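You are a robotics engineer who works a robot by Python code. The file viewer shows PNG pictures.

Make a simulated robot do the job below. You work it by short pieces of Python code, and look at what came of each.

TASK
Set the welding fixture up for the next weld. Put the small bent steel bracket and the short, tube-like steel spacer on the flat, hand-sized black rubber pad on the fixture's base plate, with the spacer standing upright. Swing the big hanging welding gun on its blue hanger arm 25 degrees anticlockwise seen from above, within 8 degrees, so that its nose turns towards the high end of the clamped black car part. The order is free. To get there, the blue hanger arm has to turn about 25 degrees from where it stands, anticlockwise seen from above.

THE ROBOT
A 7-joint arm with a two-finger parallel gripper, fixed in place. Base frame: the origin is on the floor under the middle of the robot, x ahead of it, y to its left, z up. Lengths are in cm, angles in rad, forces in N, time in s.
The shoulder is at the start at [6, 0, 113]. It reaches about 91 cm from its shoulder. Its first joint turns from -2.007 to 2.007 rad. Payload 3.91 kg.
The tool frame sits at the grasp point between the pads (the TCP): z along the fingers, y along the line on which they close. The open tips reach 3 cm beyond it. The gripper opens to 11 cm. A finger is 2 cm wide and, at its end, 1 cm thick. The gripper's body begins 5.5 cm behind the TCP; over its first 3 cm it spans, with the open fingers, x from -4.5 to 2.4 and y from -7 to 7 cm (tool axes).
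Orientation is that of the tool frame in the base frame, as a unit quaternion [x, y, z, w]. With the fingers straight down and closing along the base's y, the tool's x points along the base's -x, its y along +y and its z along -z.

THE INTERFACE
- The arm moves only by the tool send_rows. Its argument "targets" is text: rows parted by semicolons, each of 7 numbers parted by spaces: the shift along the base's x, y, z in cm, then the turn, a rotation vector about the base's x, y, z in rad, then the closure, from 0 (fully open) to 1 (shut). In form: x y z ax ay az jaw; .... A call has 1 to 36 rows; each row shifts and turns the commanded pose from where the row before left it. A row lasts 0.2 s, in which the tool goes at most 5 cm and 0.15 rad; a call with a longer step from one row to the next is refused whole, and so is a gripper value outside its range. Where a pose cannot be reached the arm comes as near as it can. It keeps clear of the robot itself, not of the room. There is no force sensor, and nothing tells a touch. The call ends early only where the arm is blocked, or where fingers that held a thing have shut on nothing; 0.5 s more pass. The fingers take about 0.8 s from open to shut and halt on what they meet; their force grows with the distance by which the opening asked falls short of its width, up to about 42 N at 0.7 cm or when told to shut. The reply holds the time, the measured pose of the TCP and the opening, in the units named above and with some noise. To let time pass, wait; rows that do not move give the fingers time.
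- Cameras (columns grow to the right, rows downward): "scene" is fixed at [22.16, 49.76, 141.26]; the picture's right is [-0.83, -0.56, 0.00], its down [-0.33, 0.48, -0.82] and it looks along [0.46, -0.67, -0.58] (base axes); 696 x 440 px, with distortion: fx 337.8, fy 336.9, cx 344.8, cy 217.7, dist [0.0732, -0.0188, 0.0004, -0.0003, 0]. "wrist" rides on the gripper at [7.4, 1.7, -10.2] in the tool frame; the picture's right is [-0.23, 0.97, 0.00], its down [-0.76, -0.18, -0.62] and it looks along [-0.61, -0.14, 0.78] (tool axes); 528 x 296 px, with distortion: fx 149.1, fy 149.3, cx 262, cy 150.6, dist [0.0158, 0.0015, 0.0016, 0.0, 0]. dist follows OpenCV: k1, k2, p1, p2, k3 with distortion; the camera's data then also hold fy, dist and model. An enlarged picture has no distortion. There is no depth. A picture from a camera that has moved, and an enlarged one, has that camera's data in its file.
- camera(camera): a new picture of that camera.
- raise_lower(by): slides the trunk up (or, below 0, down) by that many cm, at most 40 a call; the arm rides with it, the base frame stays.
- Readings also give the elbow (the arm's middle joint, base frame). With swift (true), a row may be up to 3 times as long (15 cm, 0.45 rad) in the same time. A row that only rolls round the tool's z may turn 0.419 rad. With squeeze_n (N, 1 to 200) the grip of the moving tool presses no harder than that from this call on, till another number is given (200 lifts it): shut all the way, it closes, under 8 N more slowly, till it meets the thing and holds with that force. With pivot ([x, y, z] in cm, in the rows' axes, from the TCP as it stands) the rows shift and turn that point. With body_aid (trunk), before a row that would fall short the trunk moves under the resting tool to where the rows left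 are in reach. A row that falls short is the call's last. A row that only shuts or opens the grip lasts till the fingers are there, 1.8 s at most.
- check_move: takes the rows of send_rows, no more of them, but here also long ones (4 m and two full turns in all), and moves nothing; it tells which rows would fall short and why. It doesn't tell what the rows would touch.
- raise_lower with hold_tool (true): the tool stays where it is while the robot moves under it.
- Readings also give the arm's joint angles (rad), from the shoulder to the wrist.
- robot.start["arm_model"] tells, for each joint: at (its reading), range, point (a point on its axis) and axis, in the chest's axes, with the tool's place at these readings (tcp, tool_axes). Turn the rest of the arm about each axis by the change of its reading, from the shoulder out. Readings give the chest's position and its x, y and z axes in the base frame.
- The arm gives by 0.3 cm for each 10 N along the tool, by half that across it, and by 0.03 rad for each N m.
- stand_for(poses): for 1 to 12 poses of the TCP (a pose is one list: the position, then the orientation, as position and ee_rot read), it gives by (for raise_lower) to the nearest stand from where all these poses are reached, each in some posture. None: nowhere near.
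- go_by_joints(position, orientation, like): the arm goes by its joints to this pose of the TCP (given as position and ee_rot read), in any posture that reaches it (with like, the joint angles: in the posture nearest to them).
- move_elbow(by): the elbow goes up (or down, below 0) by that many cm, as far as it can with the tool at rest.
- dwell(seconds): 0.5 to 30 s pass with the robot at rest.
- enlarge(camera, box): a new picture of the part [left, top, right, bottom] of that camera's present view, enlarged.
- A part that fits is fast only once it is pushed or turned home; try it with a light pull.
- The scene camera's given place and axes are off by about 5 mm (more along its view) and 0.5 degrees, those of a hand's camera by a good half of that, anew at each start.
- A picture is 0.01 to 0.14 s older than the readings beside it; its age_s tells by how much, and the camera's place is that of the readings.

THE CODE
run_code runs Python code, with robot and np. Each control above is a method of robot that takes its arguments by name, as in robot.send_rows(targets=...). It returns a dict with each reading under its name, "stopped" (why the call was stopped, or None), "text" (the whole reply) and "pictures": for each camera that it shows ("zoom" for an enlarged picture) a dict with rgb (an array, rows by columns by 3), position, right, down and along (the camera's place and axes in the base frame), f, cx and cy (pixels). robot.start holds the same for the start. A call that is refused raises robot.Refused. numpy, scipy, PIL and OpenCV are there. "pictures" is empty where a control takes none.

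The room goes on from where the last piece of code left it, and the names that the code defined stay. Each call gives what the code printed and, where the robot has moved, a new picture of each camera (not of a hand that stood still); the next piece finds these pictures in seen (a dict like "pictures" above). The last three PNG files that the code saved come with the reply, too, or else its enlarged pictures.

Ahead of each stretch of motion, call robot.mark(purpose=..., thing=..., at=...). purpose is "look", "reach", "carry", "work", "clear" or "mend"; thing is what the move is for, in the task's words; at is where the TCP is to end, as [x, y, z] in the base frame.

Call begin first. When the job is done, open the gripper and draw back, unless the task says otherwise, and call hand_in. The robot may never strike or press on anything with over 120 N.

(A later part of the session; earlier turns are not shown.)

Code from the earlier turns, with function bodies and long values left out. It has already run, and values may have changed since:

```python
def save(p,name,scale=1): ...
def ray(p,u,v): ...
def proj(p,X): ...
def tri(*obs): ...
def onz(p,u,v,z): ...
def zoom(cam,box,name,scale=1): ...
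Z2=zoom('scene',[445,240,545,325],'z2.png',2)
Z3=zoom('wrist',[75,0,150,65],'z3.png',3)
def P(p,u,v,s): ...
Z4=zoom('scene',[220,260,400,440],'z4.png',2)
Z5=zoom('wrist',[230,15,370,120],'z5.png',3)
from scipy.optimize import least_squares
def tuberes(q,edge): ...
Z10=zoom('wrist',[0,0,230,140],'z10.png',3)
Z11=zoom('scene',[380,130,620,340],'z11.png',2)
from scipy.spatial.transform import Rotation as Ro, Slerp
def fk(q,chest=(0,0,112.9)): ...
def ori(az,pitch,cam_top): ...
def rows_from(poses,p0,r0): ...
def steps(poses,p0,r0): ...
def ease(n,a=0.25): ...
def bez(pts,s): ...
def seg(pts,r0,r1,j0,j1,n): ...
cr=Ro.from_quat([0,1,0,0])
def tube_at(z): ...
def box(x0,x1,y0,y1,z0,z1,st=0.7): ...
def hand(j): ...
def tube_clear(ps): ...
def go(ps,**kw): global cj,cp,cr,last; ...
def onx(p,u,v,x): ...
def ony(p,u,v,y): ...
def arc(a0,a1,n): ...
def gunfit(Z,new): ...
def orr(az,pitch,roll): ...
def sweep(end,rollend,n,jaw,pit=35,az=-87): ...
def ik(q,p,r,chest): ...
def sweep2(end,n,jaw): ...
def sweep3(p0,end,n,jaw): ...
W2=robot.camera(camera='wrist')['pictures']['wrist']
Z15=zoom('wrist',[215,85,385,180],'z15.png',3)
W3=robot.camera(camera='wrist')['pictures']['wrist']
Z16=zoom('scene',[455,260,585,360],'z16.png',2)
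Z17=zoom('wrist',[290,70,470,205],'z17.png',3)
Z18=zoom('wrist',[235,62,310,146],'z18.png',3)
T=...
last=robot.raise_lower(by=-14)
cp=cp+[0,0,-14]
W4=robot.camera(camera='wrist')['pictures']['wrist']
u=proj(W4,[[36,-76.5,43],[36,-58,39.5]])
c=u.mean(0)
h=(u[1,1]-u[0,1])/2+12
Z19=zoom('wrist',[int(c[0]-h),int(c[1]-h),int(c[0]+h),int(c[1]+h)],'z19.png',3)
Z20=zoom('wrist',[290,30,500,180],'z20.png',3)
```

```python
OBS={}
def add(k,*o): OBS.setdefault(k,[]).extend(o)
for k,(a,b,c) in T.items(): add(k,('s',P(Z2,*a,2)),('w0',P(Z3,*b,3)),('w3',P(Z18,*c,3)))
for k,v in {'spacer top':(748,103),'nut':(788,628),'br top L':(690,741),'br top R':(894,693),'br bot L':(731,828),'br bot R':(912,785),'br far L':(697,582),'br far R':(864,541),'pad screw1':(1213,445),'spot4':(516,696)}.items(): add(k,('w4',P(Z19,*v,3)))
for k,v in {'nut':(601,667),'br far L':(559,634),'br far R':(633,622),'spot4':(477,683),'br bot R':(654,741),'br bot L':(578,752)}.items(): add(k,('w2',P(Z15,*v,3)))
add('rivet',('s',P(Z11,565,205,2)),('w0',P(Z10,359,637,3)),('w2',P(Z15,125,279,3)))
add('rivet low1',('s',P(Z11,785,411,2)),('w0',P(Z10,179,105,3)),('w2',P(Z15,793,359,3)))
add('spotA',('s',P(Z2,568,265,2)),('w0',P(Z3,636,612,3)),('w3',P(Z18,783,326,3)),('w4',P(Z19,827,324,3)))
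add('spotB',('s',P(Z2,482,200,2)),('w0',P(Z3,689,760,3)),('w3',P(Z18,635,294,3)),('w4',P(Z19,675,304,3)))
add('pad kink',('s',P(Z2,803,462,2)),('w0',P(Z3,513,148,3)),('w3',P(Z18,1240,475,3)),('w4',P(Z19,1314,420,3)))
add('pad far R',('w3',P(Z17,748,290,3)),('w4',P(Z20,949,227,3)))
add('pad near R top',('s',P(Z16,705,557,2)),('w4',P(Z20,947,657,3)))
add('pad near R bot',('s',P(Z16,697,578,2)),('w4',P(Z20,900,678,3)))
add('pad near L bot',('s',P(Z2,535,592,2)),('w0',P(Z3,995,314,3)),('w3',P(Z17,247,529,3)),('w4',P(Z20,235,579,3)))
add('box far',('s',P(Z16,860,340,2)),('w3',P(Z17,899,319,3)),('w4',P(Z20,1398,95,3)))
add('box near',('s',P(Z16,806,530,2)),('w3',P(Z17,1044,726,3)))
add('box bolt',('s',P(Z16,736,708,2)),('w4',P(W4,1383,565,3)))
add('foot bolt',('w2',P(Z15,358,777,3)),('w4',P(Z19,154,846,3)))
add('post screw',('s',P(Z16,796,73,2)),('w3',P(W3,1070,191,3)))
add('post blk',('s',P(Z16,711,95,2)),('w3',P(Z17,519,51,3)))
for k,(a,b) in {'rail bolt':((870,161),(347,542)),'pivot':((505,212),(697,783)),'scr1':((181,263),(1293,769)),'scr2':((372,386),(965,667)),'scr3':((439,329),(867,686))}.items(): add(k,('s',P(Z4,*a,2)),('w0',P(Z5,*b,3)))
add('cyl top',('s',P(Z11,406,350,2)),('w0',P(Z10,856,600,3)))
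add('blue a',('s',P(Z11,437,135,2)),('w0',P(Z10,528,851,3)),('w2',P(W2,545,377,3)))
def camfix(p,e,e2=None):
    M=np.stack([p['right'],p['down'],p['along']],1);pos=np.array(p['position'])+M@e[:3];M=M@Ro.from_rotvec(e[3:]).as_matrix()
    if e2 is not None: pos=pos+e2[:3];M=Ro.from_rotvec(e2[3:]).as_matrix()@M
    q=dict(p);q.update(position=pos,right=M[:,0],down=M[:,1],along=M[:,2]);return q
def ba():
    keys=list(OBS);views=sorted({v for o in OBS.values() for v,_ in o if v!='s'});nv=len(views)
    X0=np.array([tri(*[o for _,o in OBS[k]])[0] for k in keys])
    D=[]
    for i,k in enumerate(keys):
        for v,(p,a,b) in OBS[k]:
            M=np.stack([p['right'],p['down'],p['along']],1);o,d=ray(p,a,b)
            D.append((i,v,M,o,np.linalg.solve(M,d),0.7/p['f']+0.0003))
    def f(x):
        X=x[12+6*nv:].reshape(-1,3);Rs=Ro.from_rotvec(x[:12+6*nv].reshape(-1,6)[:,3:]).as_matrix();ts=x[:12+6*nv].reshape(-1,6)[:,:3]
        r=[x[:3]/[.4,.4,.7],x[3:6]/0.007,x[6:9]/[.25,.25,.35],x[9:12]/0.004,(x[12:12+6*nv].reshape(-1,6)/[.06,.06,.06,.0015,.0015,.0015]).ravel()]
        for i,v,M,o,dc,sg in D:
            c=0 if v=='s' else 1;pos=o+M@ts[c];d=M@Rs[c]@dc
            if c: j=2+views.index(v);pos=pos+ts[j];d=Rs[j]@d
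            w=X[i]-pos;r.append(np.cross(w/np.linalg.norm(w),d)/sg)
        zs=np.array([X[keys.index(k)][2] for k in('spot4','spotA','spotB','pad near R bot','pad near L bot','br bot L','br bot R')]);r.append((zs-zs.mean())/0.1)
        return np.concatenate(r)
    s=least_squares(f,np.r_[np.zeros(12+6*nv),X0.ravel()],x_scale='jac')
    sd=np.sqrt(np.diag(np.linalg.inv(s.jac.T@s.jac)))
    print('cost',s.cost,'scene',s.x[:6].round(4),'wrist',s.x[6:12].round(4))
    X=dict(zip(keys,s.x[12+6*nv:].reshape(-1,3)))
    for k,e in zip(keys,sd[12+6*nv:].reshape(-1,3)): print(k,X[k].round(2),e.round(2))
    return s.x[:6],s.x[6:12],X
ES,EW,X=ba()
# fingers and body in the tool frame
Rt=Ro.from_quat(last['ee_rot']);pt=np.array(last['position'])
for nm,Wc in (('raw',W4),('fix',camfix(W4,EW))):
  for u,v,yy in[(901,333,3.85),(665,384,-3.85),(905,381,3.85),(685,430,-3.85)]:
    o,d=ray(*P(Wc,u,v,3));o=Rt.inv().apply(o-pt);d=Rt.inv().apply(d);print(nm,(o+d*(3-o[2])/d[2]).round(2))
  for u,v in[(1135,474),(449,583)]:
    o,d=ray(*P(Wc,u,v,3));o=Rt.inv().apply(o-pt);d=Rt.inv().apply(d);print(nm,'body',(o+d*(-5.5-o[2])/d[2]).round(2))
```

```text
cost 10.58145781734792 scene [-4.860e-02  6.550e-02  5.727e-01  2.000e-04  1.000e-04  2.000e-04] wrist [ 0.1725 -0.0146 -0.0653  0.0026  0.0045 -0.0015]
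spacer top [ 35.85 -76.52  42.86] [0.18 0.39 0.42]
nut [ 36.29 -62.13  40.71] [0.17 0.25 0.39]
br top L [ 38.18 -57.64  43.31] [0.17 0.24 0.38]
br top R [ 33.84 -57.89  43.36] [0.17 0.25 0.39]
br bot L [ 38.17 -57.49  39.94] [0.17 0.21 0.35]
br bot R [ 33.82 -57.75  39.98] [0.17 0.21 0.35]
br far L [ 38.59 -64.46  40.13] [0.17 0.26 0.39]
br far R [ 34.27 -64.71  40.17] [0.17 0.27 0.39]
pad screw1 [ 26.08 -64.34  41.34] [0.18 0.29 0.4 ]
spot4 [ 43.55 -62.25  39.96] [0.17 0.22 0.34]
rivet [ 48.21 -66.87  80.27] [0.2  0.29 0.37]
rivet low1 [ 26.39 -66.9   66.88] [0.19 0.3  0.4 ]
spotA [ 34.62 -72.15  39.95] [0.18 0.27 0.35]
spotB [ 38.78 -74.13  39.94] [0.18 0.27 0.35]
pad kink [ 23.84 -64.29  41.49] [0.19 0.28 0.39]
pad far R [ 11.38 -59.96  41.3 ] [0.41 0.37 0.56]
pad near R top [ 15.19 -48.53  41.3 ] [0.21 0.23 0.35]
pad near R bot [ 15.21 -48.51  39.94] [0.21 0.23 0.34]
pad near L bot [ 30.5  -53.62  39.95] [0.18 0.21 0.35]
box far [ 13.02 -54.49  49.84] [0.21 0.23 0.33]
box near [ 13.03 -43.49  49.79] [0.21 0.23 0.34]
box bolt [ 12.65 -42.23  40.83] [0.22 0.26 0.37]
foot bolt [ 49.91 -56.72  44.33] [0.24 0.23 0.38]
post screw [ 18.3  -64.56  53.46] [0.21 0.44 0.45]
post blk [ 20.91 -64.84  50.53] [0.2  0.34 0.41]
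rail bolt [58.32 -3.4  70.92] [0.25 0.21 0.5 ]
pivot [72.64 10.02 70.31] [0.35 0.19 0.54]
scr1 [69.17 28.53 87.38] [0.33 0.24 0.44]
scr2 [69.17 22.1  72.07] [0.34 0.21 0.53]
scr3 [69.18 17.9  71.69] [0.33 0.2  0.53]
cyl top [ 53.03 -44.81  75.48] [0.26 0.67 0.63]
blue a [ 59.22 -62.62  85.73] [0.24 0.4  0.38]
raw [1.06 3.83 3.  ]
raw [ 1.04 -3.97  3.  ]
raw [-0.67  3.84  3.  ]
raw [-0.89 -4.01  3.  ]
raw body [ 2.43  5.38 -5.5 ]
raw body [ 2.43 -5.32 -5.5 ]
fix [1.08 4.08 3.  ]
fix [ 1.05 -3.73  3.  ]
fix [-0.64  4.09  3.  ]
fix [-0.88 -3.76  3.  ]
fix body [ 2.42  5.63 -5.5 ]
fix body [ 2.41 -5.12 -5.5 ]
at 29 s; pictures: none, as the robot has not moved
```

```python
EW=EW.copy();EW[0]-=0.17
dx=np.array([0.18,0,0])
PO=(X['pad near L bot']+dx)[:2];PU=(X['pad near R bot']-X['pad near L bot'])[:2];PU/=np.linalg.norm(PU);PV=np.array([-PU[1],PU[0]])
def padw(U,V): return PO+U*PU+V*PV
def padc(w): w=np.array(w)[...,:2]-PO;return np.stack([w@PU,w@PV],-1)
ZP=39.97;ZPAD=41.4
def hand(j):
    h=5.5*(1-j)
    return {'fing':np.vstack([box(-1,1,h,h+1,0,3),box(-1,1,-h-1,-h,0,3),box(-1.1,1.1,h,h+1.7,-5.5,0),box(-1.1,1.1,-h-1.7,-h,-5.5,0)]),
      'body':np.vstack([box(-2.6,2.6,-5.9,5.9,-11,-5.5),box(-5.2,-2.4,-3,3,-11.5,-7.2)]),'cam':box(6,10.5,-0.4,4.2,-13.8,-9),'wrist':np.array([[r*np.cos(a),r*np.sin(a),z] for z,r in[(-12,4.5),(-14,4.5),(-16,4.8),(-18,5.5),(-20.5,6),(-23,5.5),(-25,4)] for a in np.arange(0,6.28,0.3)])}
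def dbox(w,lo_,hi_): return np.linalg.norm(np.maximum(0,np.maximum(np.array(lo_)-w,w-np.array(hi_))),axis=1).min()
def dseg(w,a,b,r):
    a=np.array(a,float);b=np.array(b,float);t=np.clip((w-a)@(b-a)/((b-a)@(b-a)),0,1);return np.linalg.norm(w-a-t[:,None]*(b-a),axis=1).min()-r
def obst(w):
    return {'box':dbox(w,[-5,-54.6,40],[13.3,-41,49.9]),'post2':min(dbox(w,[5,-78,40],[20.8,-67,55]),dbox(w,[8,-78,50],[21.2,-64.3,62])),'clamp':dbox(w,[47.5,-60,40],[58,-33,86]),
     'hose':min(dseg(w,[40.6,-65.5,70],[47,-66,62],3.5),dseg(w,[47,-66,62],[55,-64,45],4)),'car':min(dseg(w,[20,-66,62],[36,-66,73],4),dseg(w,[20,-72,61],[36,-72,72],4),dseg(w,[20,-78,61],[36,-78,72],4))}
def dbr(w,fl,az,z0):
    l=Ro.from_rotvec([0,0,-np.radians(az)]).apply(w-np.r_[fl,z0])
    return min(dbox(l,[-.15,-2.2,0],[.15,2.2,3.5]),dbox(l,[0,-2.2,0],[7,2.2,0.3]),dbox(l,[3.7,-.7,0],[5.1,.7,0.8]))
def hd(az): return np.array([np.cos(np.radians(az)),np.sin(np.radians(az))])
def allpts(j): return np.vstack(list(hand(j).values()))
for U,V,az in[(10.8,3.2,-110),(11,3.2,-115),(11.3,3.4,-118),(11.3,3.5,-122)]:
    fl=padw(U,V);t=np.r_[fl-1.2*hd(az),ZPAD+3.2];w=ori(az,35,True).apply(allpts(0.47))+t
    n=np.array([-hd(az)[1],hd(az)[0]]);cs=padc([fl+a*hd(az)+b*n for a in(0,7) for b in(-2.2,2.2)])
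    print(U,V,az,t.round(1),{k:round(v,1) for k,v in obst(w).items()},cs.round(1).tolist())
    for U2,V2,az2 in[(5.6,4,-90),(5.6,4,-100),(5.6,5,-90),(5.6,5.5,-100),(5.6,4.5,-108)]:
        t=np.r_[padw(U2,V2)-1.3*hd(az2),ZPAD+3.1];w=ori(az2,35,True).apply(allpts(0.63))+t
        print('    ',U2,V2,az2,'to bracket',round(dbr(w,fl,az,ZPAD),1),'box',round(obst(w)['box'],1))
Z19f=camfix(Z19,EW)
print('spacer bottom front',onz(*P(Z19f,773,250,3),ZP),'flange bottom',onz(*P(Z19f,731,828,3),ZP),onz(*P(Z19f,912,785,3),ZP))
```

```text
10.8 3.2 -110 [ 19.8 -52.1  44.6] {'box': np.float64(1.8), 'post2': np.float64(10.3), 'clamp': np.float64(15.9), 'hose': np.float64(23.7), 'car': np.float64(11.5)} [[13.0, 3.1], [8.6, 3.3], [13.2, 10.1], [8.8, 10.3]]
     5.6 4 -90 to bracket 0.0 box 4.9
     5.6 4 -100 to bracket 0.0 box 5.7
     5.6 5 -90 to bracket 0.0 box 4.6
     5.6 5.5 -100 to bracket 0.0 box 5.3
     5.6 4.5 -108 to bracket 0.0 box 6.4
11 3.2 -115 [ 19.7 -52.1  44.6] {'box': np.float64(1.6), 'post2': np.float64(10.1), 'clamp': np.float64(14.6), 'hose': np.float64(23.4), 'car': np.float64(11.4)} [[13.2, 3.0], [8.8, 3.4], [14.0, 9.9], [9.6, 10.4]]
     5.6 4 -90 to bracket 0.0 box 4.9
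     5.6 4 -100 to bracket 0.0 box 5.7
     5.6 5 -90 to bracket 0.0 box 4.6
     5.6 5.5 -100 to bracket 0.0 box 5.3
     5.6 4.5 -108 to bracket 0.0 box 6.4
11.3 3.4 -118 [ 19.5 -52.2  44.6] {'box': np.float64(1.3), 'post2': np.float64(9.9), 'clamp': np.float64(14.1), 'hose': np.float64(23.2), 'car': np.float64(11.2)} [[13.5, 3.0], [9.1, 3.8], [14.6, 9.9], [10.3, 10.7]]
     5.6 4 -90 to bracket 0.0 box 4.9
     5.6 4 -100 to bracket 0.1 box 5.7
     5.6 5 -90 to bracket 0.0 box 4.6
     5.6 5.5 -100 to bracket 0.0 box 5.3
     5.6 4.5 -108 to bracket 0.1 box 6.4
11.3 3.5 -122 [ 19.5 -52.3  44.6] {'box': np.float64(1.3), 'post2': np.float64(9.7), 'clamp': np.float64(13.1), 'hose': np.float64(22.6), 'car': np.float64(11.1)} [[13.4, 3.0], [9.2, 4.0], [15.1, 9.8], [10.8, 10.8]]
     5.6 4 -90 to bracket 0.0 box 4.9
     5.6 4 -100 to bracket 0.3 box 5.7
     5.6 5 -90 to bracket 0.0 box 4.6
     5.6 5.5 -100 to bracket 0.0 box 5.3
     5.6 4.5 -108 to bracket 0.4 box 6.4
spacer bottom front [ 36.13 -75.29  39.97] flange bottom [ 38.39 -57.55  39.97] [ 34.03 -57.88  39.97]
at 29 s; pictures: none, as the robot has not moved
```

```python
Wc=camfix(W4,EW)
for u,v in[(930,329),(953,366),(977,367),(1000,403),(1053,476)]:
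    o,d=ray(*P(Wc,u,v,3));o=Rt.inv().apply(o-pt);d=Rt.inv().apply(d);print((o+d*(0.85-o[0])/d[0]).round(2))
from scipy.optimize import differential_evolution
def fb(j):
    h=hand(j);return np.vstack([h['fing'],h['body']])
HB=fb(0.5);HS=fb(0.66)
def marg(q,first):
    U,V,az,U2,V2,az2=q;fl=padw(U,V);n=np.array([-hd(az)[1],hd(az)[0]]);cs=padc([fl+a*hd(az)+b*n for a in(0,7) for b in(-2.2,2.2)])
    wb=ori(az,35,True).apply(HB)+np.r_[fl-1.2*hd(az),ZPAD+3.2];sp=padw(U2,V2);ws=ori(az2,35,True).apply(HS)+np.r_[sp-1.5*hd(az2),ZPAD+3.1]
    m={'br edge':min(cs[:,0].min()-2.2,16.1-cs[:,0].max(),cs[:,1].min(),12-cs[:,1].max()),'sp edge':min(U2-2.9,16.1-U2,V2,12-V2)-1.8,
       'box b':dbox(wb,[-5,-54.6,40],[13.3,-41,49.9]),'box s':dbox(ws,[-5,-54.6,40],[13.3,-41,49.9]),'gap':dbr(np.array([np.r_[sp,ZPAD+.2]]),fl,az,ZPAD)-1.33}
    m['fing']=dbr(ws,fl,az,ZPAD) if first=='b' else dseg(wb,np.r_[sp,ZPAD],np.r_[sp,ZPAD+3],1.33)
    return m
for first in 'bs':
    r=differential_evolution(lambda q:-min(marg(q,first).values()),[(4,14),(1,5),(-128,-85),(4,14),(2,10),(-128,-75)],seed=1,maxiter=70,popsize=12,polish=False)
    print(first,r.x.round(1),{k:round(float(v),1) for k,v in marg(r.x,first).items()})
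```

```text
[0.85 4.89 3.41]
[0.85 4.88 0.92]
[0.85 5.42 0.63]
[ 0.85  5.37 -1.15]
[ 0.85  5.39 -3.75]
b [  11.9    1.7 -113.7    6.1    8.8 -123.4] {'br edge': 1.4, 'sp edge': 1.4, 'box b': 1.4, 'box s': 6.4, 'gap': 2.9, 'fing': 1.4}
s [  11.2    2.2 -115.8    6.5    8.3 -117.9] {'br edge': 1.8, 'sp edge': 1.8, 'box b': 1.9, 'box s': 5.4, 'gap': 1.8, 'fing': 2.6}
at 29 s; pictures: none, as the robot has not moved
```

```python
azb=-86.2;FL=np.array([36.2,-57.78]);Rb=ori(azb,35,True)
gb=np.r_[FL-1.1*hd(azb),43.05]
ps=seg([cp,cp+[0.8,-4,-4.5],gb],cr,Rb,0.3,0.42,9)
c=robot.check_move(targets=rows_from(ps,cp,cr))['text'];print(c,steps(ps,cp,cr));assert 'every row' in c
robot.mark(purpose='reach',thing='small bent steel bracket',at=[float(x) for x in gb])
go(ps)
Z21=zoom('wrist',[195,70,345,180],'z21.png',3)
Z22=zoom('wrist',[205,0,295,50],'z22.png',3)
```

```text
every row is in reach (np.float64(2.04), 0.002)
clock: 31.3
position: [36.14, -56.51, 43.1]
ee_rot: [0.648, -0.605, 0.339, 0.317]
opening: 6.6
joint angles: [1.299, 0.944, 0.517, 1.813, 0.899, -0.888, 2.388]
elbow: [16.86, -31.54, 78.96]
joints allow a turn about the tool's z of: [1.745, -6.283]
trunk travel left (down, up): [-17.5, 81.5]
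chest position: [-0.01, -0.08, 58.93]
chest axes: [[1.0, 0.0, -0.0001], [0.0, 1.0, 0.0001], [0.0001, -0.0001, 1.0]]
stopped None | err [0.01 0.17 0.05] [-0.005  0.     0.002]
at 31 s; pictures: scene, wrist, z21.png, z22.png
```

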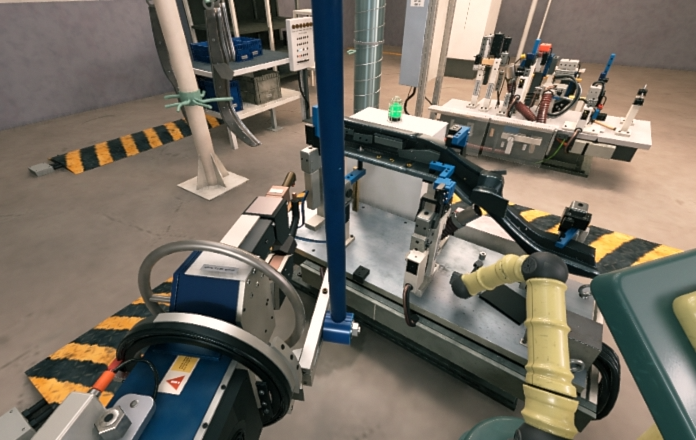

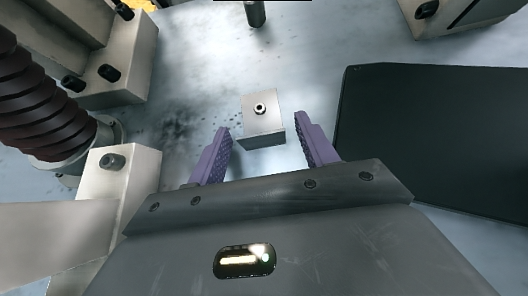

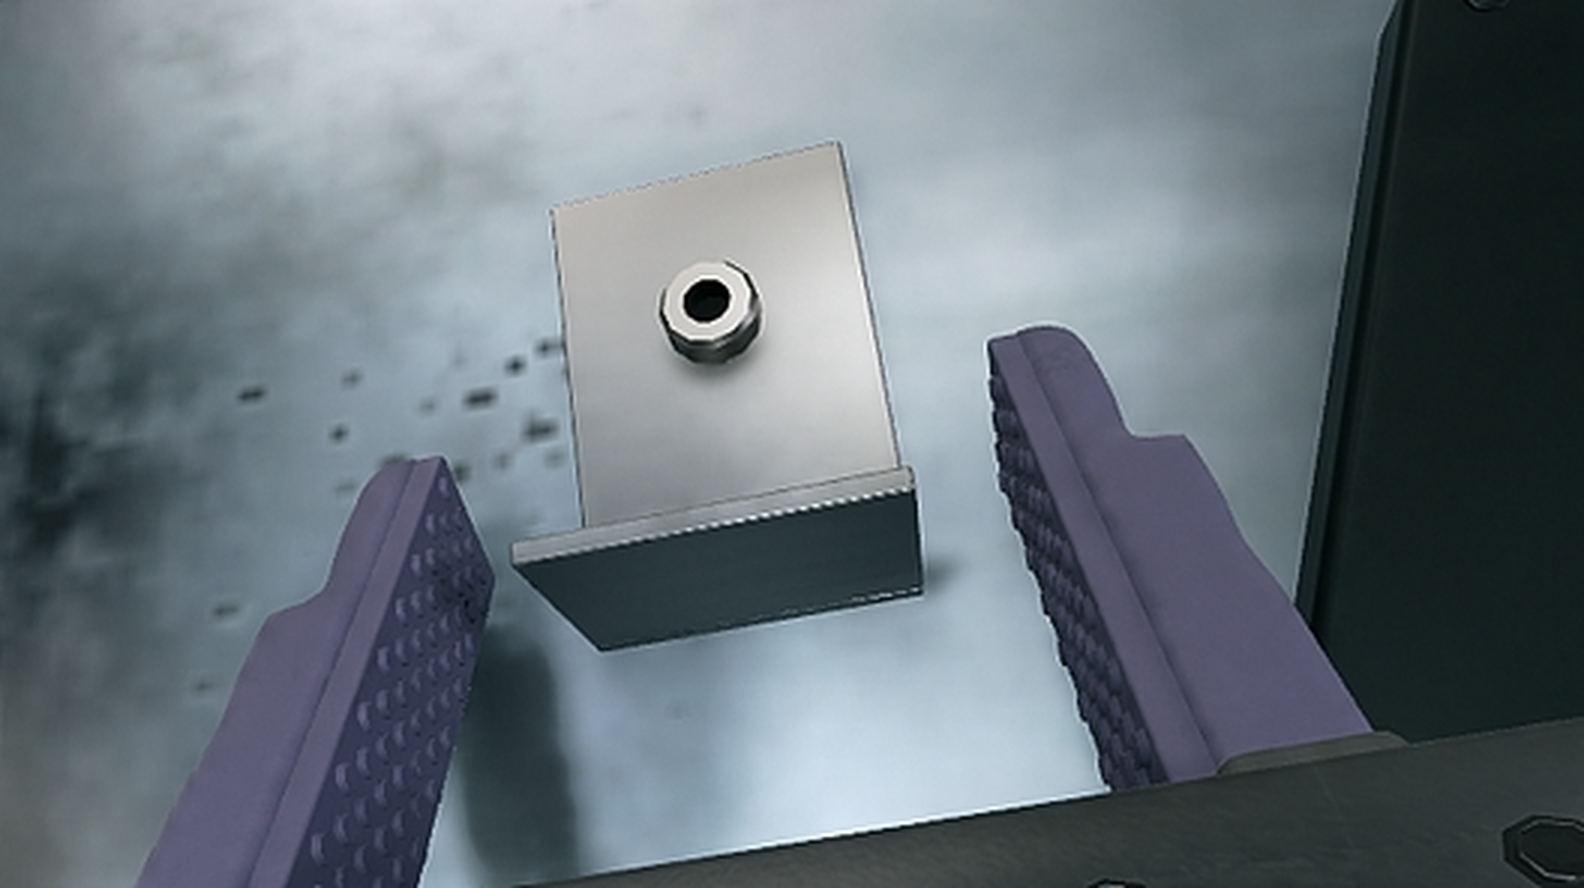

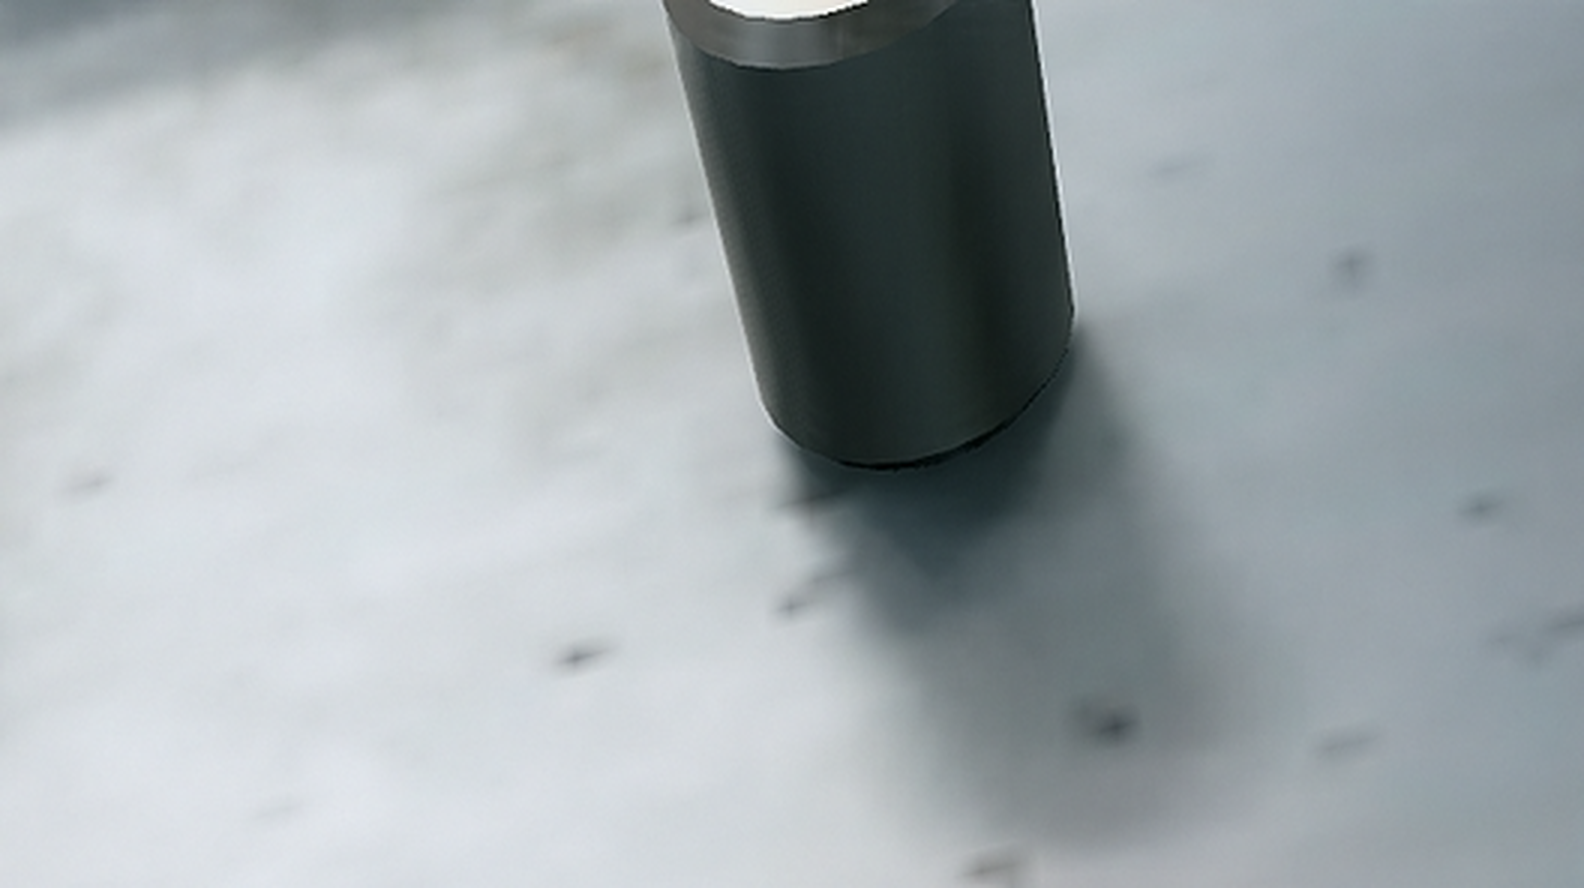

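```python
for k,v in {'nut':(706,301),'br top L':(512,553),'br top R':(913,476),'br bot L':(603,652),'br bot R':(924,594),'br far L':(552,210),'br far R':(839,141),'spot4':(250,394)}.items(): add(k,('w5',P(Z21,*v,3)))
add('spotA',('w5',P(Z22,1113,725,3)));add('spotB',('w5',P(Z22,578,657,3)))
ES,EW2,X=ba()
Rt=Ro.from_quat(last['ee_rot']);pt=np.array(last['position'])
for k in('br top L','br top R','br bot L','br bot R'): print(k,Rt.inv().apply(X[k]-pt).round(2))
Wc=camfix(Z21,EW2)
for u,v in[(988,341),(441,457),(495,582)]:
    o,d=ray(*P(Wc,u,v,3));o=Rt.inv().apply(o-pt);d=Rt.inv().apply(d);print((o+d*(3-o[2])/d[2]).round(2))
```

```text
cost 13.867847811501898 scene [-6.800e-03 -2.070e-02  6.828e-01 -1.000e-04 -1.000e-04  1.200e-03] wrist [ 0.1468 -0.0488 -0.1032  0.0012  0.0045 -0.0007]
spacer top [ 35.88 -76.36  42.93] [0.18 0.38 0.4 ]
nut [ 36.32 -61.97  40.83] [0.17 0.23 0.36]
br top L [ 38.21 -57.52  43.45] [0.17 0.19 0.32]
br top R [ 33.86 -57.77  43.49] [0.17 0.21 0.34]
br bot L [ 38.19 -57.36  40.07] [0.17 0.19 0.31]
br bot R [ 33.85 -57.61  40.11] [0.17 0.19 0.31]
br far L [ 38.62 -64.26  40.32] [0.17 0.23 0.34]
br far R [ 34.29 -64.56  40.31] [0.17 0.25 0.36]
pad screw1 [ 26.14 -64.21  41.43] [0.18 0.27 0.38]
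spot4 [ 43.56 -62.11  40.1 ] [0.17 0.19 0.3 ]
rivet [ 48.2  -66.81  80.3 ] [0.2  0.29 0.36]
rivet low1 [ 26.41 -66.8   66.91] [0.19 0.29 0.39]
spotA [ 34.63 -71.96  40.06] [0.17 0.24 0.31]
spotB [ 38.8  -73.94  40.06] [0.17 0.24 0.31]
pad kink [ 23.9  -64.16  41.57] [0.18 0.27 0.37]
pad far R [ 11.46 -59.85  41.37] [0.4  0.36 0.55]
pad near R top [ 15.26 -48.45  41.37] [0.2  0.23 0.34]
pad near R bot [ 15.29 -48.42  40.05] [0.2  0.22 0.31]
pad near L bot [ 30.55 -53.51  40.07] [0.17 0.2  0.31]
box far [ 13.09 -54.42  49.89] [0.2  0.23 0.31]
box near [ 13.1  -43.42  49.86] [0.2  0.22 0.32]
box bolt [ 12.72 -42.16  40.91] [0.21 0.25 0.35]
foot bolt [ 49.9  -56.63  44.43] [0.23 0.22 0.36]
post screw [ 18.35 -64.47  53.5 ] [0.21 0.43 0.44]
post blk [ 20.96 -64.73  50.59] [0.2  0.33 0.4 ]
rail bolt [58.3  -3.38 71.07] [0.24 0.21 0.48]
pivot [72.6  10.   70.48] [0.34 0.19 0.52]
scr1 [69.13 28.46 87.53] [0.32 0.23 0.42]
scr2 [69.14 22.06 72.25] [0.33 0.2  0.51]
scr3 [69.15 17.86 71.86] [0.32 0.19 0.5 ]
cyl top [ 53.   -44.71  75.58] [0.25 0.67 0.62]
blue a [ 59.18 -62.56  85.77] [0.24 0.4  0.37]
br top L [ 0.94 -2.    0.74]
br top R [0.94 2.36 0.69]
br bot L [-1.93 -1.99  2.54]
br bot R [-1.92  2.36  2.48]
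[1.04 3.54 3.  ]
[ 1.06 -3.24  3.  ]
[-0.9  -3.23  3.  ]
at 31 s; pictures: none, as the robot has not moved
```

```python
go([(cp,cr,1.0)],squeeze_n=20)
zg=last['position'][2]
PO=(X['pad near L bot']+[0.15,0,0])[:2]
azp=-114;flp=padw(11.7,1.9);pb=np.r_[flp-1.1*hd(azp),gb[2]+1.45];Rp=ori(azp,35,True)
def carry(p0,p1,r0,r1,h,n,j0=1.0,j1=1.0,mid=None):
    pts=[p0,p0+[0,0,h],p0+[0,0,h]]+([mid] if mid is not None else [])+[p1+[0,0,h-(p1[2]-p0[2])],p1+[0,0,h-(p1[2]-p0[2])],p1]
    sl=Slerp([0,1],Ro.concatenate([r0,r1]));out=[]
    for s in ease(n,0.25):
        k=float(bez([[0],[0],[0],[1],[1],[1]],s)[0]);out.append((bez(pts,s),sl(min(max(k,0),1)),j0+(j1-j0)*k))
    return out
psC=carry(gb,pb,Rb,Rp,4.5,20)
def clear(ps):
    res={}
    for p,r,j in ps:
        for k,v in obst(r.apply(allpts(min(j,0.6)))+p).items(): res[k]=min(res.get(k,99),round(float(v),1))
    return res
print(pb,steps(psC,cp,cr),clear(psC),robot.check_move(targets=rows_from(psC,cp,cr))['text'])
print(np.array([p for p,_,_ in psC]).round(1))
Z23=zoom('wrist',[195,70,345,180],'z23.png',2)
```

```text
clock: 33.5
position: [36.18, -56.54, 43.15]
ee_rot: [0.648, -0.605, 0.337, 0.316]
opening: 4.34
joint angles: [1.299, 0.944, 0.517, 1.812, 0.904, -0.883, 2.382]
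elbow: [16.95, -31.71, 79.11]
joints allow a turn about the tool's z of: [1.745, -6.283]
trunk travel left (down, up): [-17.5, 81.5]
chest position: [-0.01, -0.08, 58.93]
chest axes: [[1.0, 0.0, -0.0002], [0.0, 1.0, 0.0001], [0.0002, -0.0001, 1.0]]
stopped None | err [0.05 0.14 0.1 ] [-0.001  0.002  0.001]
[ 19.44827401 -50.60067815  44.5       ] (np.float64(2.19), 0.06) {'box': 2.0, 'post2': 9.4, 'clamp': 5.7, 'hose': 11.3, 'car': 9.4} every row is in reach
[[ 36.1 -56.7  43.2]
 [ 36.1 -56.7  43.6]
 [ 36.1 -56.7  44.2]
 [ 36.  -56.6  45. ]
 [ 35.5 -56.5  45.7]
 [ 34.7 -56.2  46.4]
 [ 33.4 -55.7  46.8]
 [ 31.8 -55.1  47.1]
 [ 29.8 -54.4  47.2]
 [ 27.8 -53.6  47.3]
 [ 25.7 -52.9  47.3]
 [ 23.8 -52.2  47.2]
 [ 22.2 -51.6  47. ]
 [ 20.9 -51.1  46.7]
 [ 20.  -50.8  46.3]
 [ 19.6 -50.7  45.8]
 [ 19.5 -50.6  45.3]
 [ 19.5 -50.6  44.9]
 [ 19.4 -50.6  44.6]
 [ 19.4 -50.6  44.5]]
at 33 s; pictures: scene, wrist, z23.png
```

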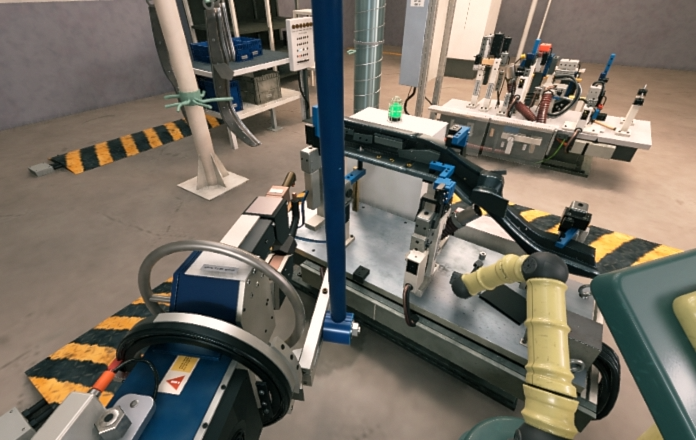

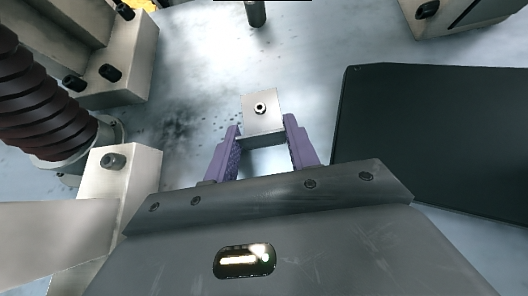

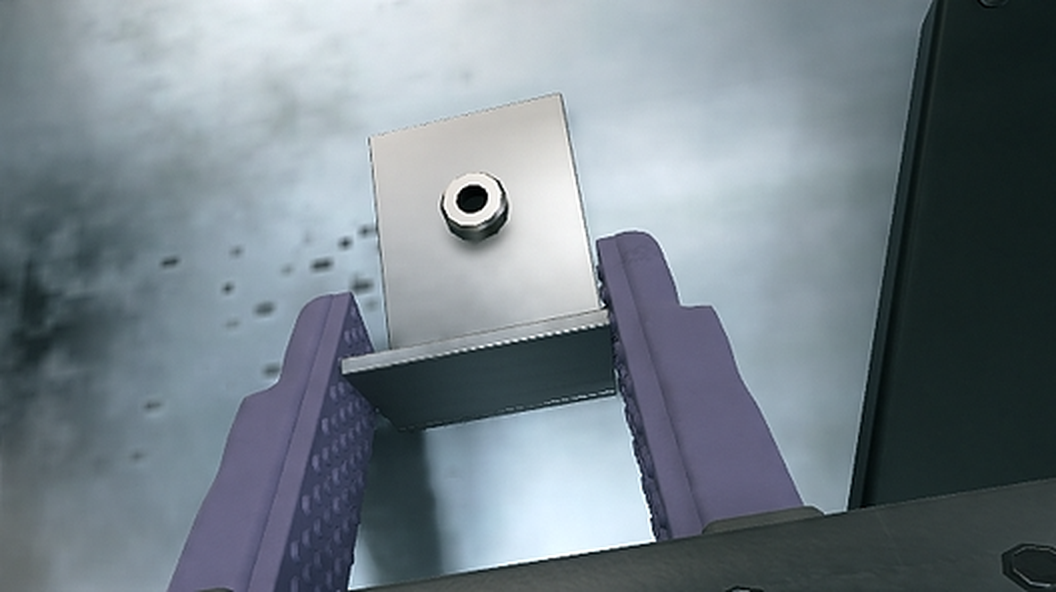

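```python
robot.mark(purpose='carry',thing='small bent steel bracket',at=[float(x) for x in pb])
go(psC)
Z24=zoom('wrist',[195,70,345,180],'z24.png',2)
W6=robot.camera(camera='wrist')['pictures']['wrist'];save(W6,'w6.png',3)
```

```text
clock: 37.5
position: [19.55, -50.65, 44.82]
ee_rot: [-0.483, 0.744, -0.254, -0.386]
opening: 4.36
joint angles: [1.414, 0.784, 0.468, 2.145, 1.114, -1.098, 2.683]
elbow: [12.2, -29.19, 83.94]
joints allow a turn about the tool's z of: [0.349, -6.283]
trunk travel left (down, up): [-17.5, 81.5]
chest position: [-0.02, -0.06, 58.92]
chest axes: [[1.0, 0.0, 0.0001], [0.0, 1.0, -0.0003], [-0.0001, 0.0003, 1.0]]
stopped None | err [ 0.1  -0.05  0.32] [-0.003 -0.004  0.002]
at 38 s; pictures: scene, wrist, z24.png, w6.png
```

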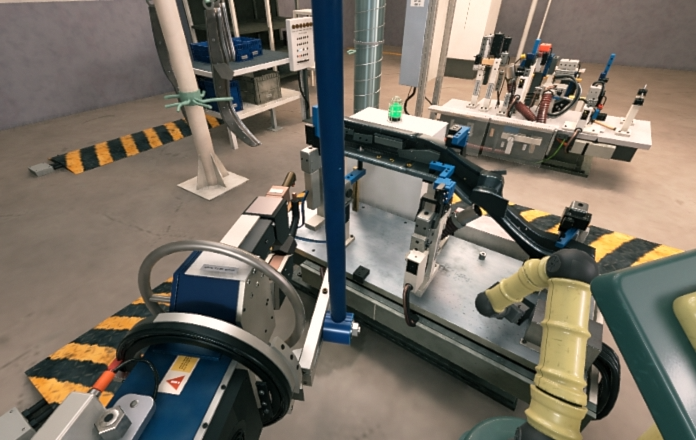

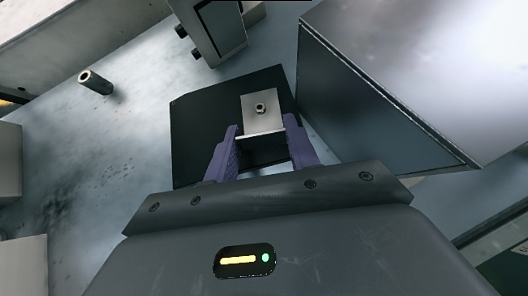

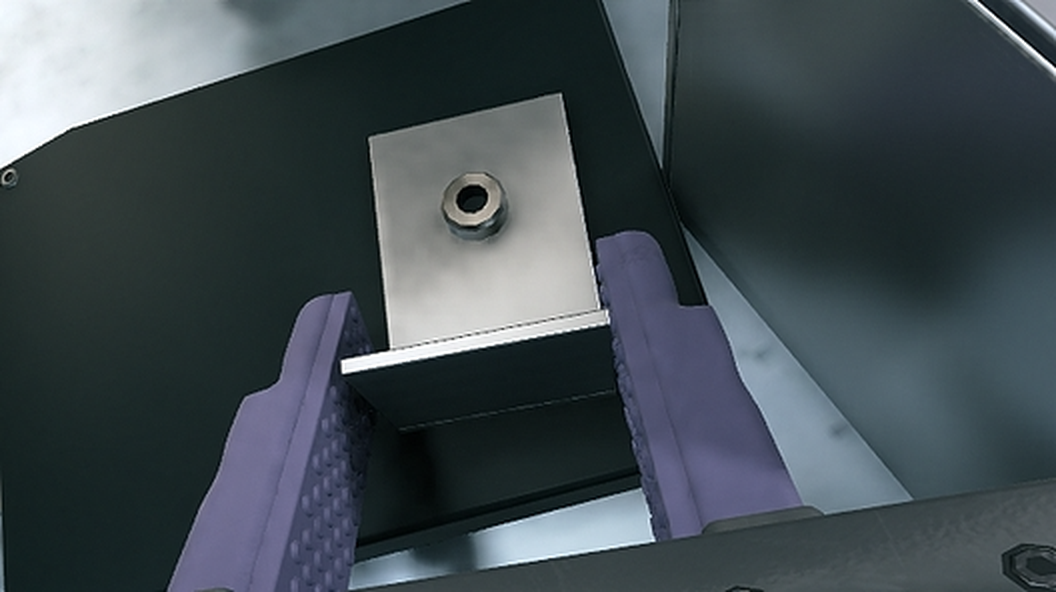

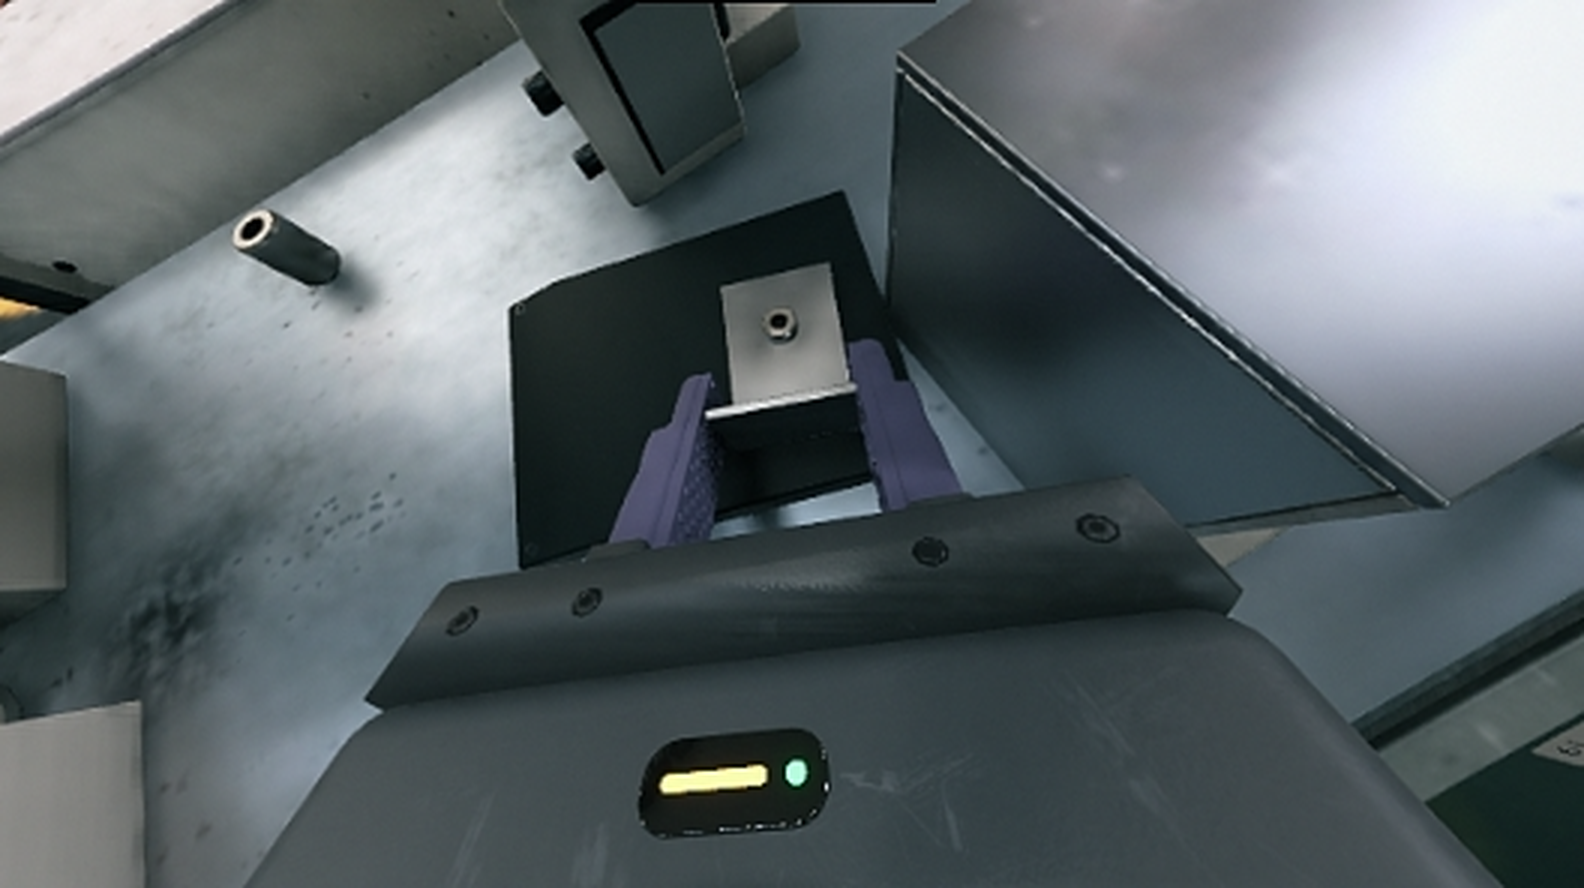

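```python
Z25=zoom('wrist',[65,55,150,115],'z25.png',2)
add('spacer top',('w6',P(W6,253,228,3)));add('pad screw1',('w6',P(Z24,9,176,2)));add('pad kink',('w6',P(Z24,70,128,2)));add('pad far R',('w6',P(W6,843,190,3)));add('box far',('w6',P(W6,899,52,3)));add('box near',('w6',P(W6,1449,502,3)))
import io,contextlib
with contextlib.redirect_stdout(io.StringIO()): ES,EW2,X=ba()
for k in('spacer top','pad kink','pad far R','pad near R top','spot4','spotA','box far','br top L','br top R'): print(k,X[k].round(2))
print(EW2)
SP=X['spacer top'][:2]+[0.15,0]
azs=-84;Rs_=ori(azs,35,True);gs=np.r_[SP-1.45*hd(azs),42.9]
azq=-122;Rq=ori(azq,35,True);spp=padw(5.9,8.3);pq=np.r_[spp-1.45*hd(azq),gs[2]+1.4]
up=cp-cr.apply([0,0,2.0])+[0,0,3]
pres=gs-Rs_.apply([0,0,5.5])
psD=[(cp,cr,0.5)]+seg([cp,up],cr,cr,0.5,0.5,4)
psE=seg([up,up+[7,-1,2.5],pres-Rs_.apply([0,0,7]),pres],cr,Rs_,0.5,0.55,14)
psF=seg([pres,gs],Rs_,Rs_,.55,.55,5)
psG=carry(gs,pq,Rs_,Rq,4,18)
for n_,p_ in(('D',psD),('E',psE),('F',psF),('G',psG)):
    print(n_,clear(p_),'bracket',round(min(dbr(r.apply(allpts(min(j,.66)))+p,flp,azp,41.5) for p,r,j in p_),1))
print(gs,pq,steps(psE,up,cr),robot.check_move(targets=rows_from(psD[-1:]+psE+psF[-1:]+psG,cp,cr))['text'])
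q=last['joint angles'];ch=np.array([0,0,58.9])
for i,(p,r,j) in enumerate(psD+psE+psF+psG):
    q=ik(q,p,r,ch);pts=fk(q,ch)[2]
    if i%4==3 or i==41:
        fa=np.array([pts[4]*(1-s)+pts[5]*s for s in np.linspace(0,1,8)]);print(p.round(0),q.round(2),pts[3].round(0),pts[5].round(0),{k:round(float(v-6),1) for k,v in obst(fa).items()})
```

```text
spacer top [ 35.91 -76.24  43.03]
pad kink [ 24.06 -63.85  41.93]
pad far R [ 11.57 -59.75  41.5 ]
pad near R top [ 15.33 -48.4   41.44]
spot4 [ 43.59 -62.04  40.16]
spotA [ 34.67 -71.88  40.12]
box far [ 13.14 -54.36  49.93]
br top L [ 38.25 -57.46  43.51]
br top R [ 33.91 -57.7   43.55]
[ 0.06985909  0.00092726 -0.11254265  0.00141439  0.00541555 -0.00037318]
D {'box': 1.5, 'post2': 11.1, 'clamp': 14.5, 'hose': 23.4, 'car': 12.9} bracket 0.5
E {'box': 2.5, 'post2': 6.4, 'clamp': 7.0, 'hose': 5.1, 'car': 1.3} bracket 1.4
F {'box': 15.6, 'post2': 7.6, 'clamp': 7.2, 'hose': 5.5, 'car': 1.9} bracket 11.3
G {'box': 6.5, 'post2': 3.2, 'clamp': 7.4, 'hose': 5.2, 'car': 0.4} bracket 1.3
[ 35.91139822 -74.79609642  42.9       ] [ 23.24183382 -58.28420395  44.3       ] (np.float64(3.05), 0.05) every row is in reach
[ 20. -49.  48.] [ 1.41  0.7   0.5   2.17  1.2  -1.08  2.63] [ 12. -27.  87.] [ 27. -34.  60.] {'box': 12.1, 'post2': 24.8, 'clamp': 14.7, 'hose': 26.4, 'car': 22.5}
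[ 23. -50.  49.] [ 1.39  0.68  0.52  2.13  1.21 -1.05  2.55] [ 13. -26.  87.] [ 29. -34.  61.] {'box': 14.1, 'post2': 24.9, 'clamp': 13.0, 'hose': 25.1, 'car': 22.2}
[ 30. -58.  50.] [ 1.35  0.8   0.51  1.82  1.17 -0.91  2.28] [ 14. -29.  84.] [ 33. -41.  62.] {'box': 16.7, 'post2': 19.7, 'clamp': 8.7, 'hose': 17.2, 'car': 15.8}
[ 35. -68.  47.] [ 1.34  1.01  0.49  1.41  1.15 -0.67  1.97] [ 15. -33.  77.] [ 34. -51.  59.] {'box': 15.7, 'post2': 12.5, 'clamp': 7.3, 'hose': 9.3, 'car': 8.1}
[ 35. -71.  46.] [ 1.35  1.08  0.48  1.28  1.15 -0.58  1.88] [ 16. -35.  74.] [ 34. -54.  57.] {'box': 14.1, 'post2': 10.0, 'clamp': 7.8, 'hose': 8.1, 'car': 6.2}
[ 36. -75.  43.] [ 1.32  1.23  0.47  1.03  1.28 -0.52  1.69] [ 17. -36.  69.] [ 34. -58.  55.] {'box': 11.9, 'post2': 7.8, 'clamp': 7.4, 'hose': 6.7, 'car': 5.0}
[ 36. -74.  45.] [ 1.33  1.18  0.48  1.06  1.31 -0.54  1.67] [ 17. -36.  71.] [ 34. -58.  57.] {'box': 13.2, 'post2': 8.0, 'clamp': 7.4, 'hose': 6.1, 'car': 4.3}
[ 31. -69.  47.] [ 1.34  1.02  0.45  1.38  1.25 -0.76  2.01] [ 16. -34.  76.] [ 34. -52.  58.] {'box': 14.9, 'post2': 11.3, 'clamp': 7.9, 'hose': 9.1, 'car': 7.4}
[ 25. -61.  46.] [ 1.33  0.91  0.44  1.68  1.35 -1.03  2.32] [ 15. -31.  80.] [ 33. -46.  58.] {'box': 14.6, 'post2': 15.9, 'clamp': 9.0, 'hose': 14.9, 'car': 12.8}
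[ 23. -58.  45.] [ 1.32  0.91  0.42  1.74  1.37 -1.09  2.42] [ 16. -31.  80.] [ 32. -44.  56.] {'box': 13.5, 'post2': 17.0, 'clamp': 9.4, 'hose': 16.9, 'car': 14.4}
[ 23. -58.  44.] [ 1.32  0.92  0.42  1.74  1.36 -1.09  2.43] [ 16. -32.  80.] [ 32. -44.  56.] {'box': 13.3, 'post2': 17.0, 'clamp': 9.4, 'hose': 17.1, 'car': 14.5}
at 38 s; pictures: scene, wrist, z25.png
```

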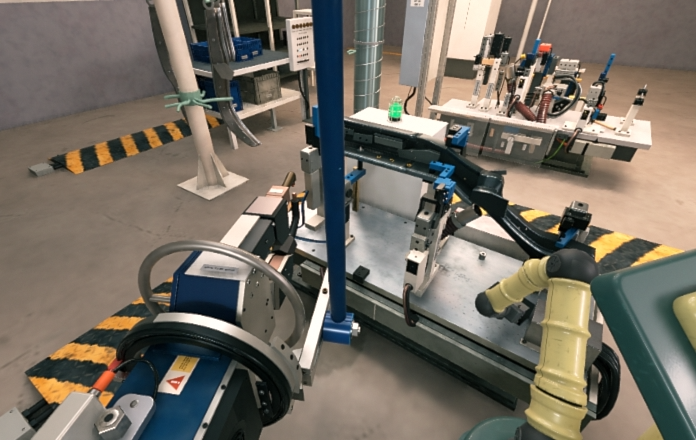

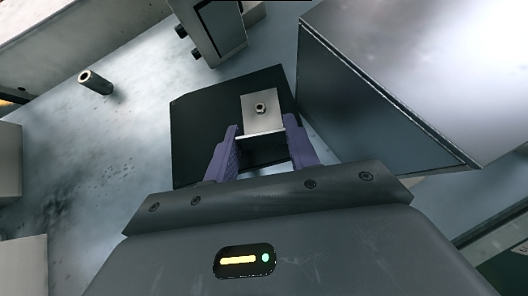

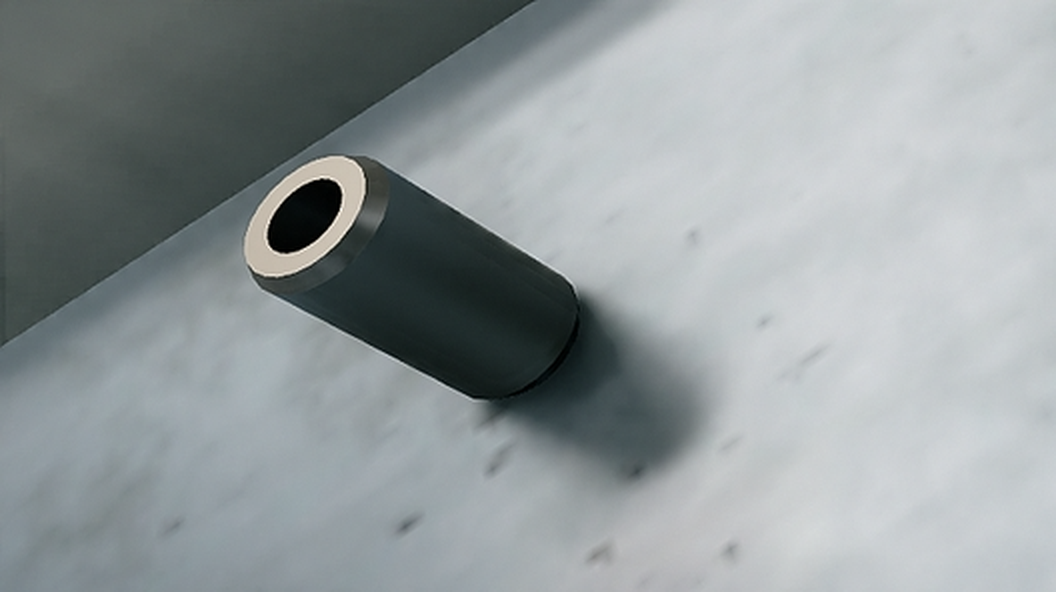

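```python
azs=-88;Rs_=ori(azs,35,True);gs=np.r_[SP-1.45*hd(azs),42.95]
pres=gs-np.r_[4.8*hd(azs),-1.0]
psE=seg([up,up+[9,-1,1],[35.5,-55,45],pres],cr,Rs_,0.5,0.55,14)
print(clear(psE),steps(psE,up,cr),round(min(dbr(r.apply(allpts(j))+p,flp,azp,41.5) for p,r,j in psE),1))
c=robot.check_move(targets=rows_from(psD+psE,cp,cr))['text'];print(c);assert 'every row' in c and min(clear(psE).values())>2
robot.mark(purpose='clear',thing='small bent steel bracket',at=[float(x) for x in up])
go(psD)
W7=robot.camera(camera='wrist')['pictures']['wrist'];save(W7,'w7.png',2)
assert last['stopped'] is None
robot.mark(purpose='reach',thing='short tube-like steel spacer',at=[float(x) for x in gs])
go(psE)
Z26=zoom('wrist',[195,55,345,170],'z26.png',3)
```

```text
{'box': 2.5, 'post2': 8.5, 'clamp': 5.7, 'hose': 5.6, 'car': 3.8} (np.float64(3.35), 0.043) 1.4
every row is in reach
clock: 39.1
position: [20.17, -49.06, 48.69]
ee_rot: [-0.484, 0.744, -0.25, -0.387]
opening: 5.46
joint angles: [1.417, 0.681, 0.515, 2.175, 1.215, -1.08, 2.604]
elbow: [12.09, -26.41, 87.24]
joints allow a turn about the tool's z of: [0.873, -6.283]
trunk travel left (down, up): [-17.5, 81.5]
chest position: [-0.01, -0.07, 58.95]
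chest axes: [[1.0, 0.0, -0.0001], [0.0, 1.0, 0.0], [0.0001, 0.0, 1.0]]
stopped None | err [0.06 0.04 0.04] [0.003 0.001 0.   ]
clock: 42.4
position: [35.91, -70.0, 44.0]
ee_rot: [0.637, -0.615, 0.333, 0.323]
opening: 4.88
joint angles: [1.311, 1.11, 0.468, 1.285, 1.15, -0.654, 1.957]
elbow: [17.2, -34.67, 73.09]
joints allow a turn about the tool's z of: [2.094, -6.283]
trunk travel left (down, up): [-17.5, 81.5]
chest position: [-0.01, -0.08, 58.89]
chest axes: [[1.0, 0.0, -0.0001], [0.0, 1.0, 0.0001], [0.0001, -0.0001, 1.0]]
stopped None | err [ 0.07 -0.01  0.05] [-0.005  0.002 -0.001]
at 42 s; pictures: scene, wrist, w7.png, z26.png
```

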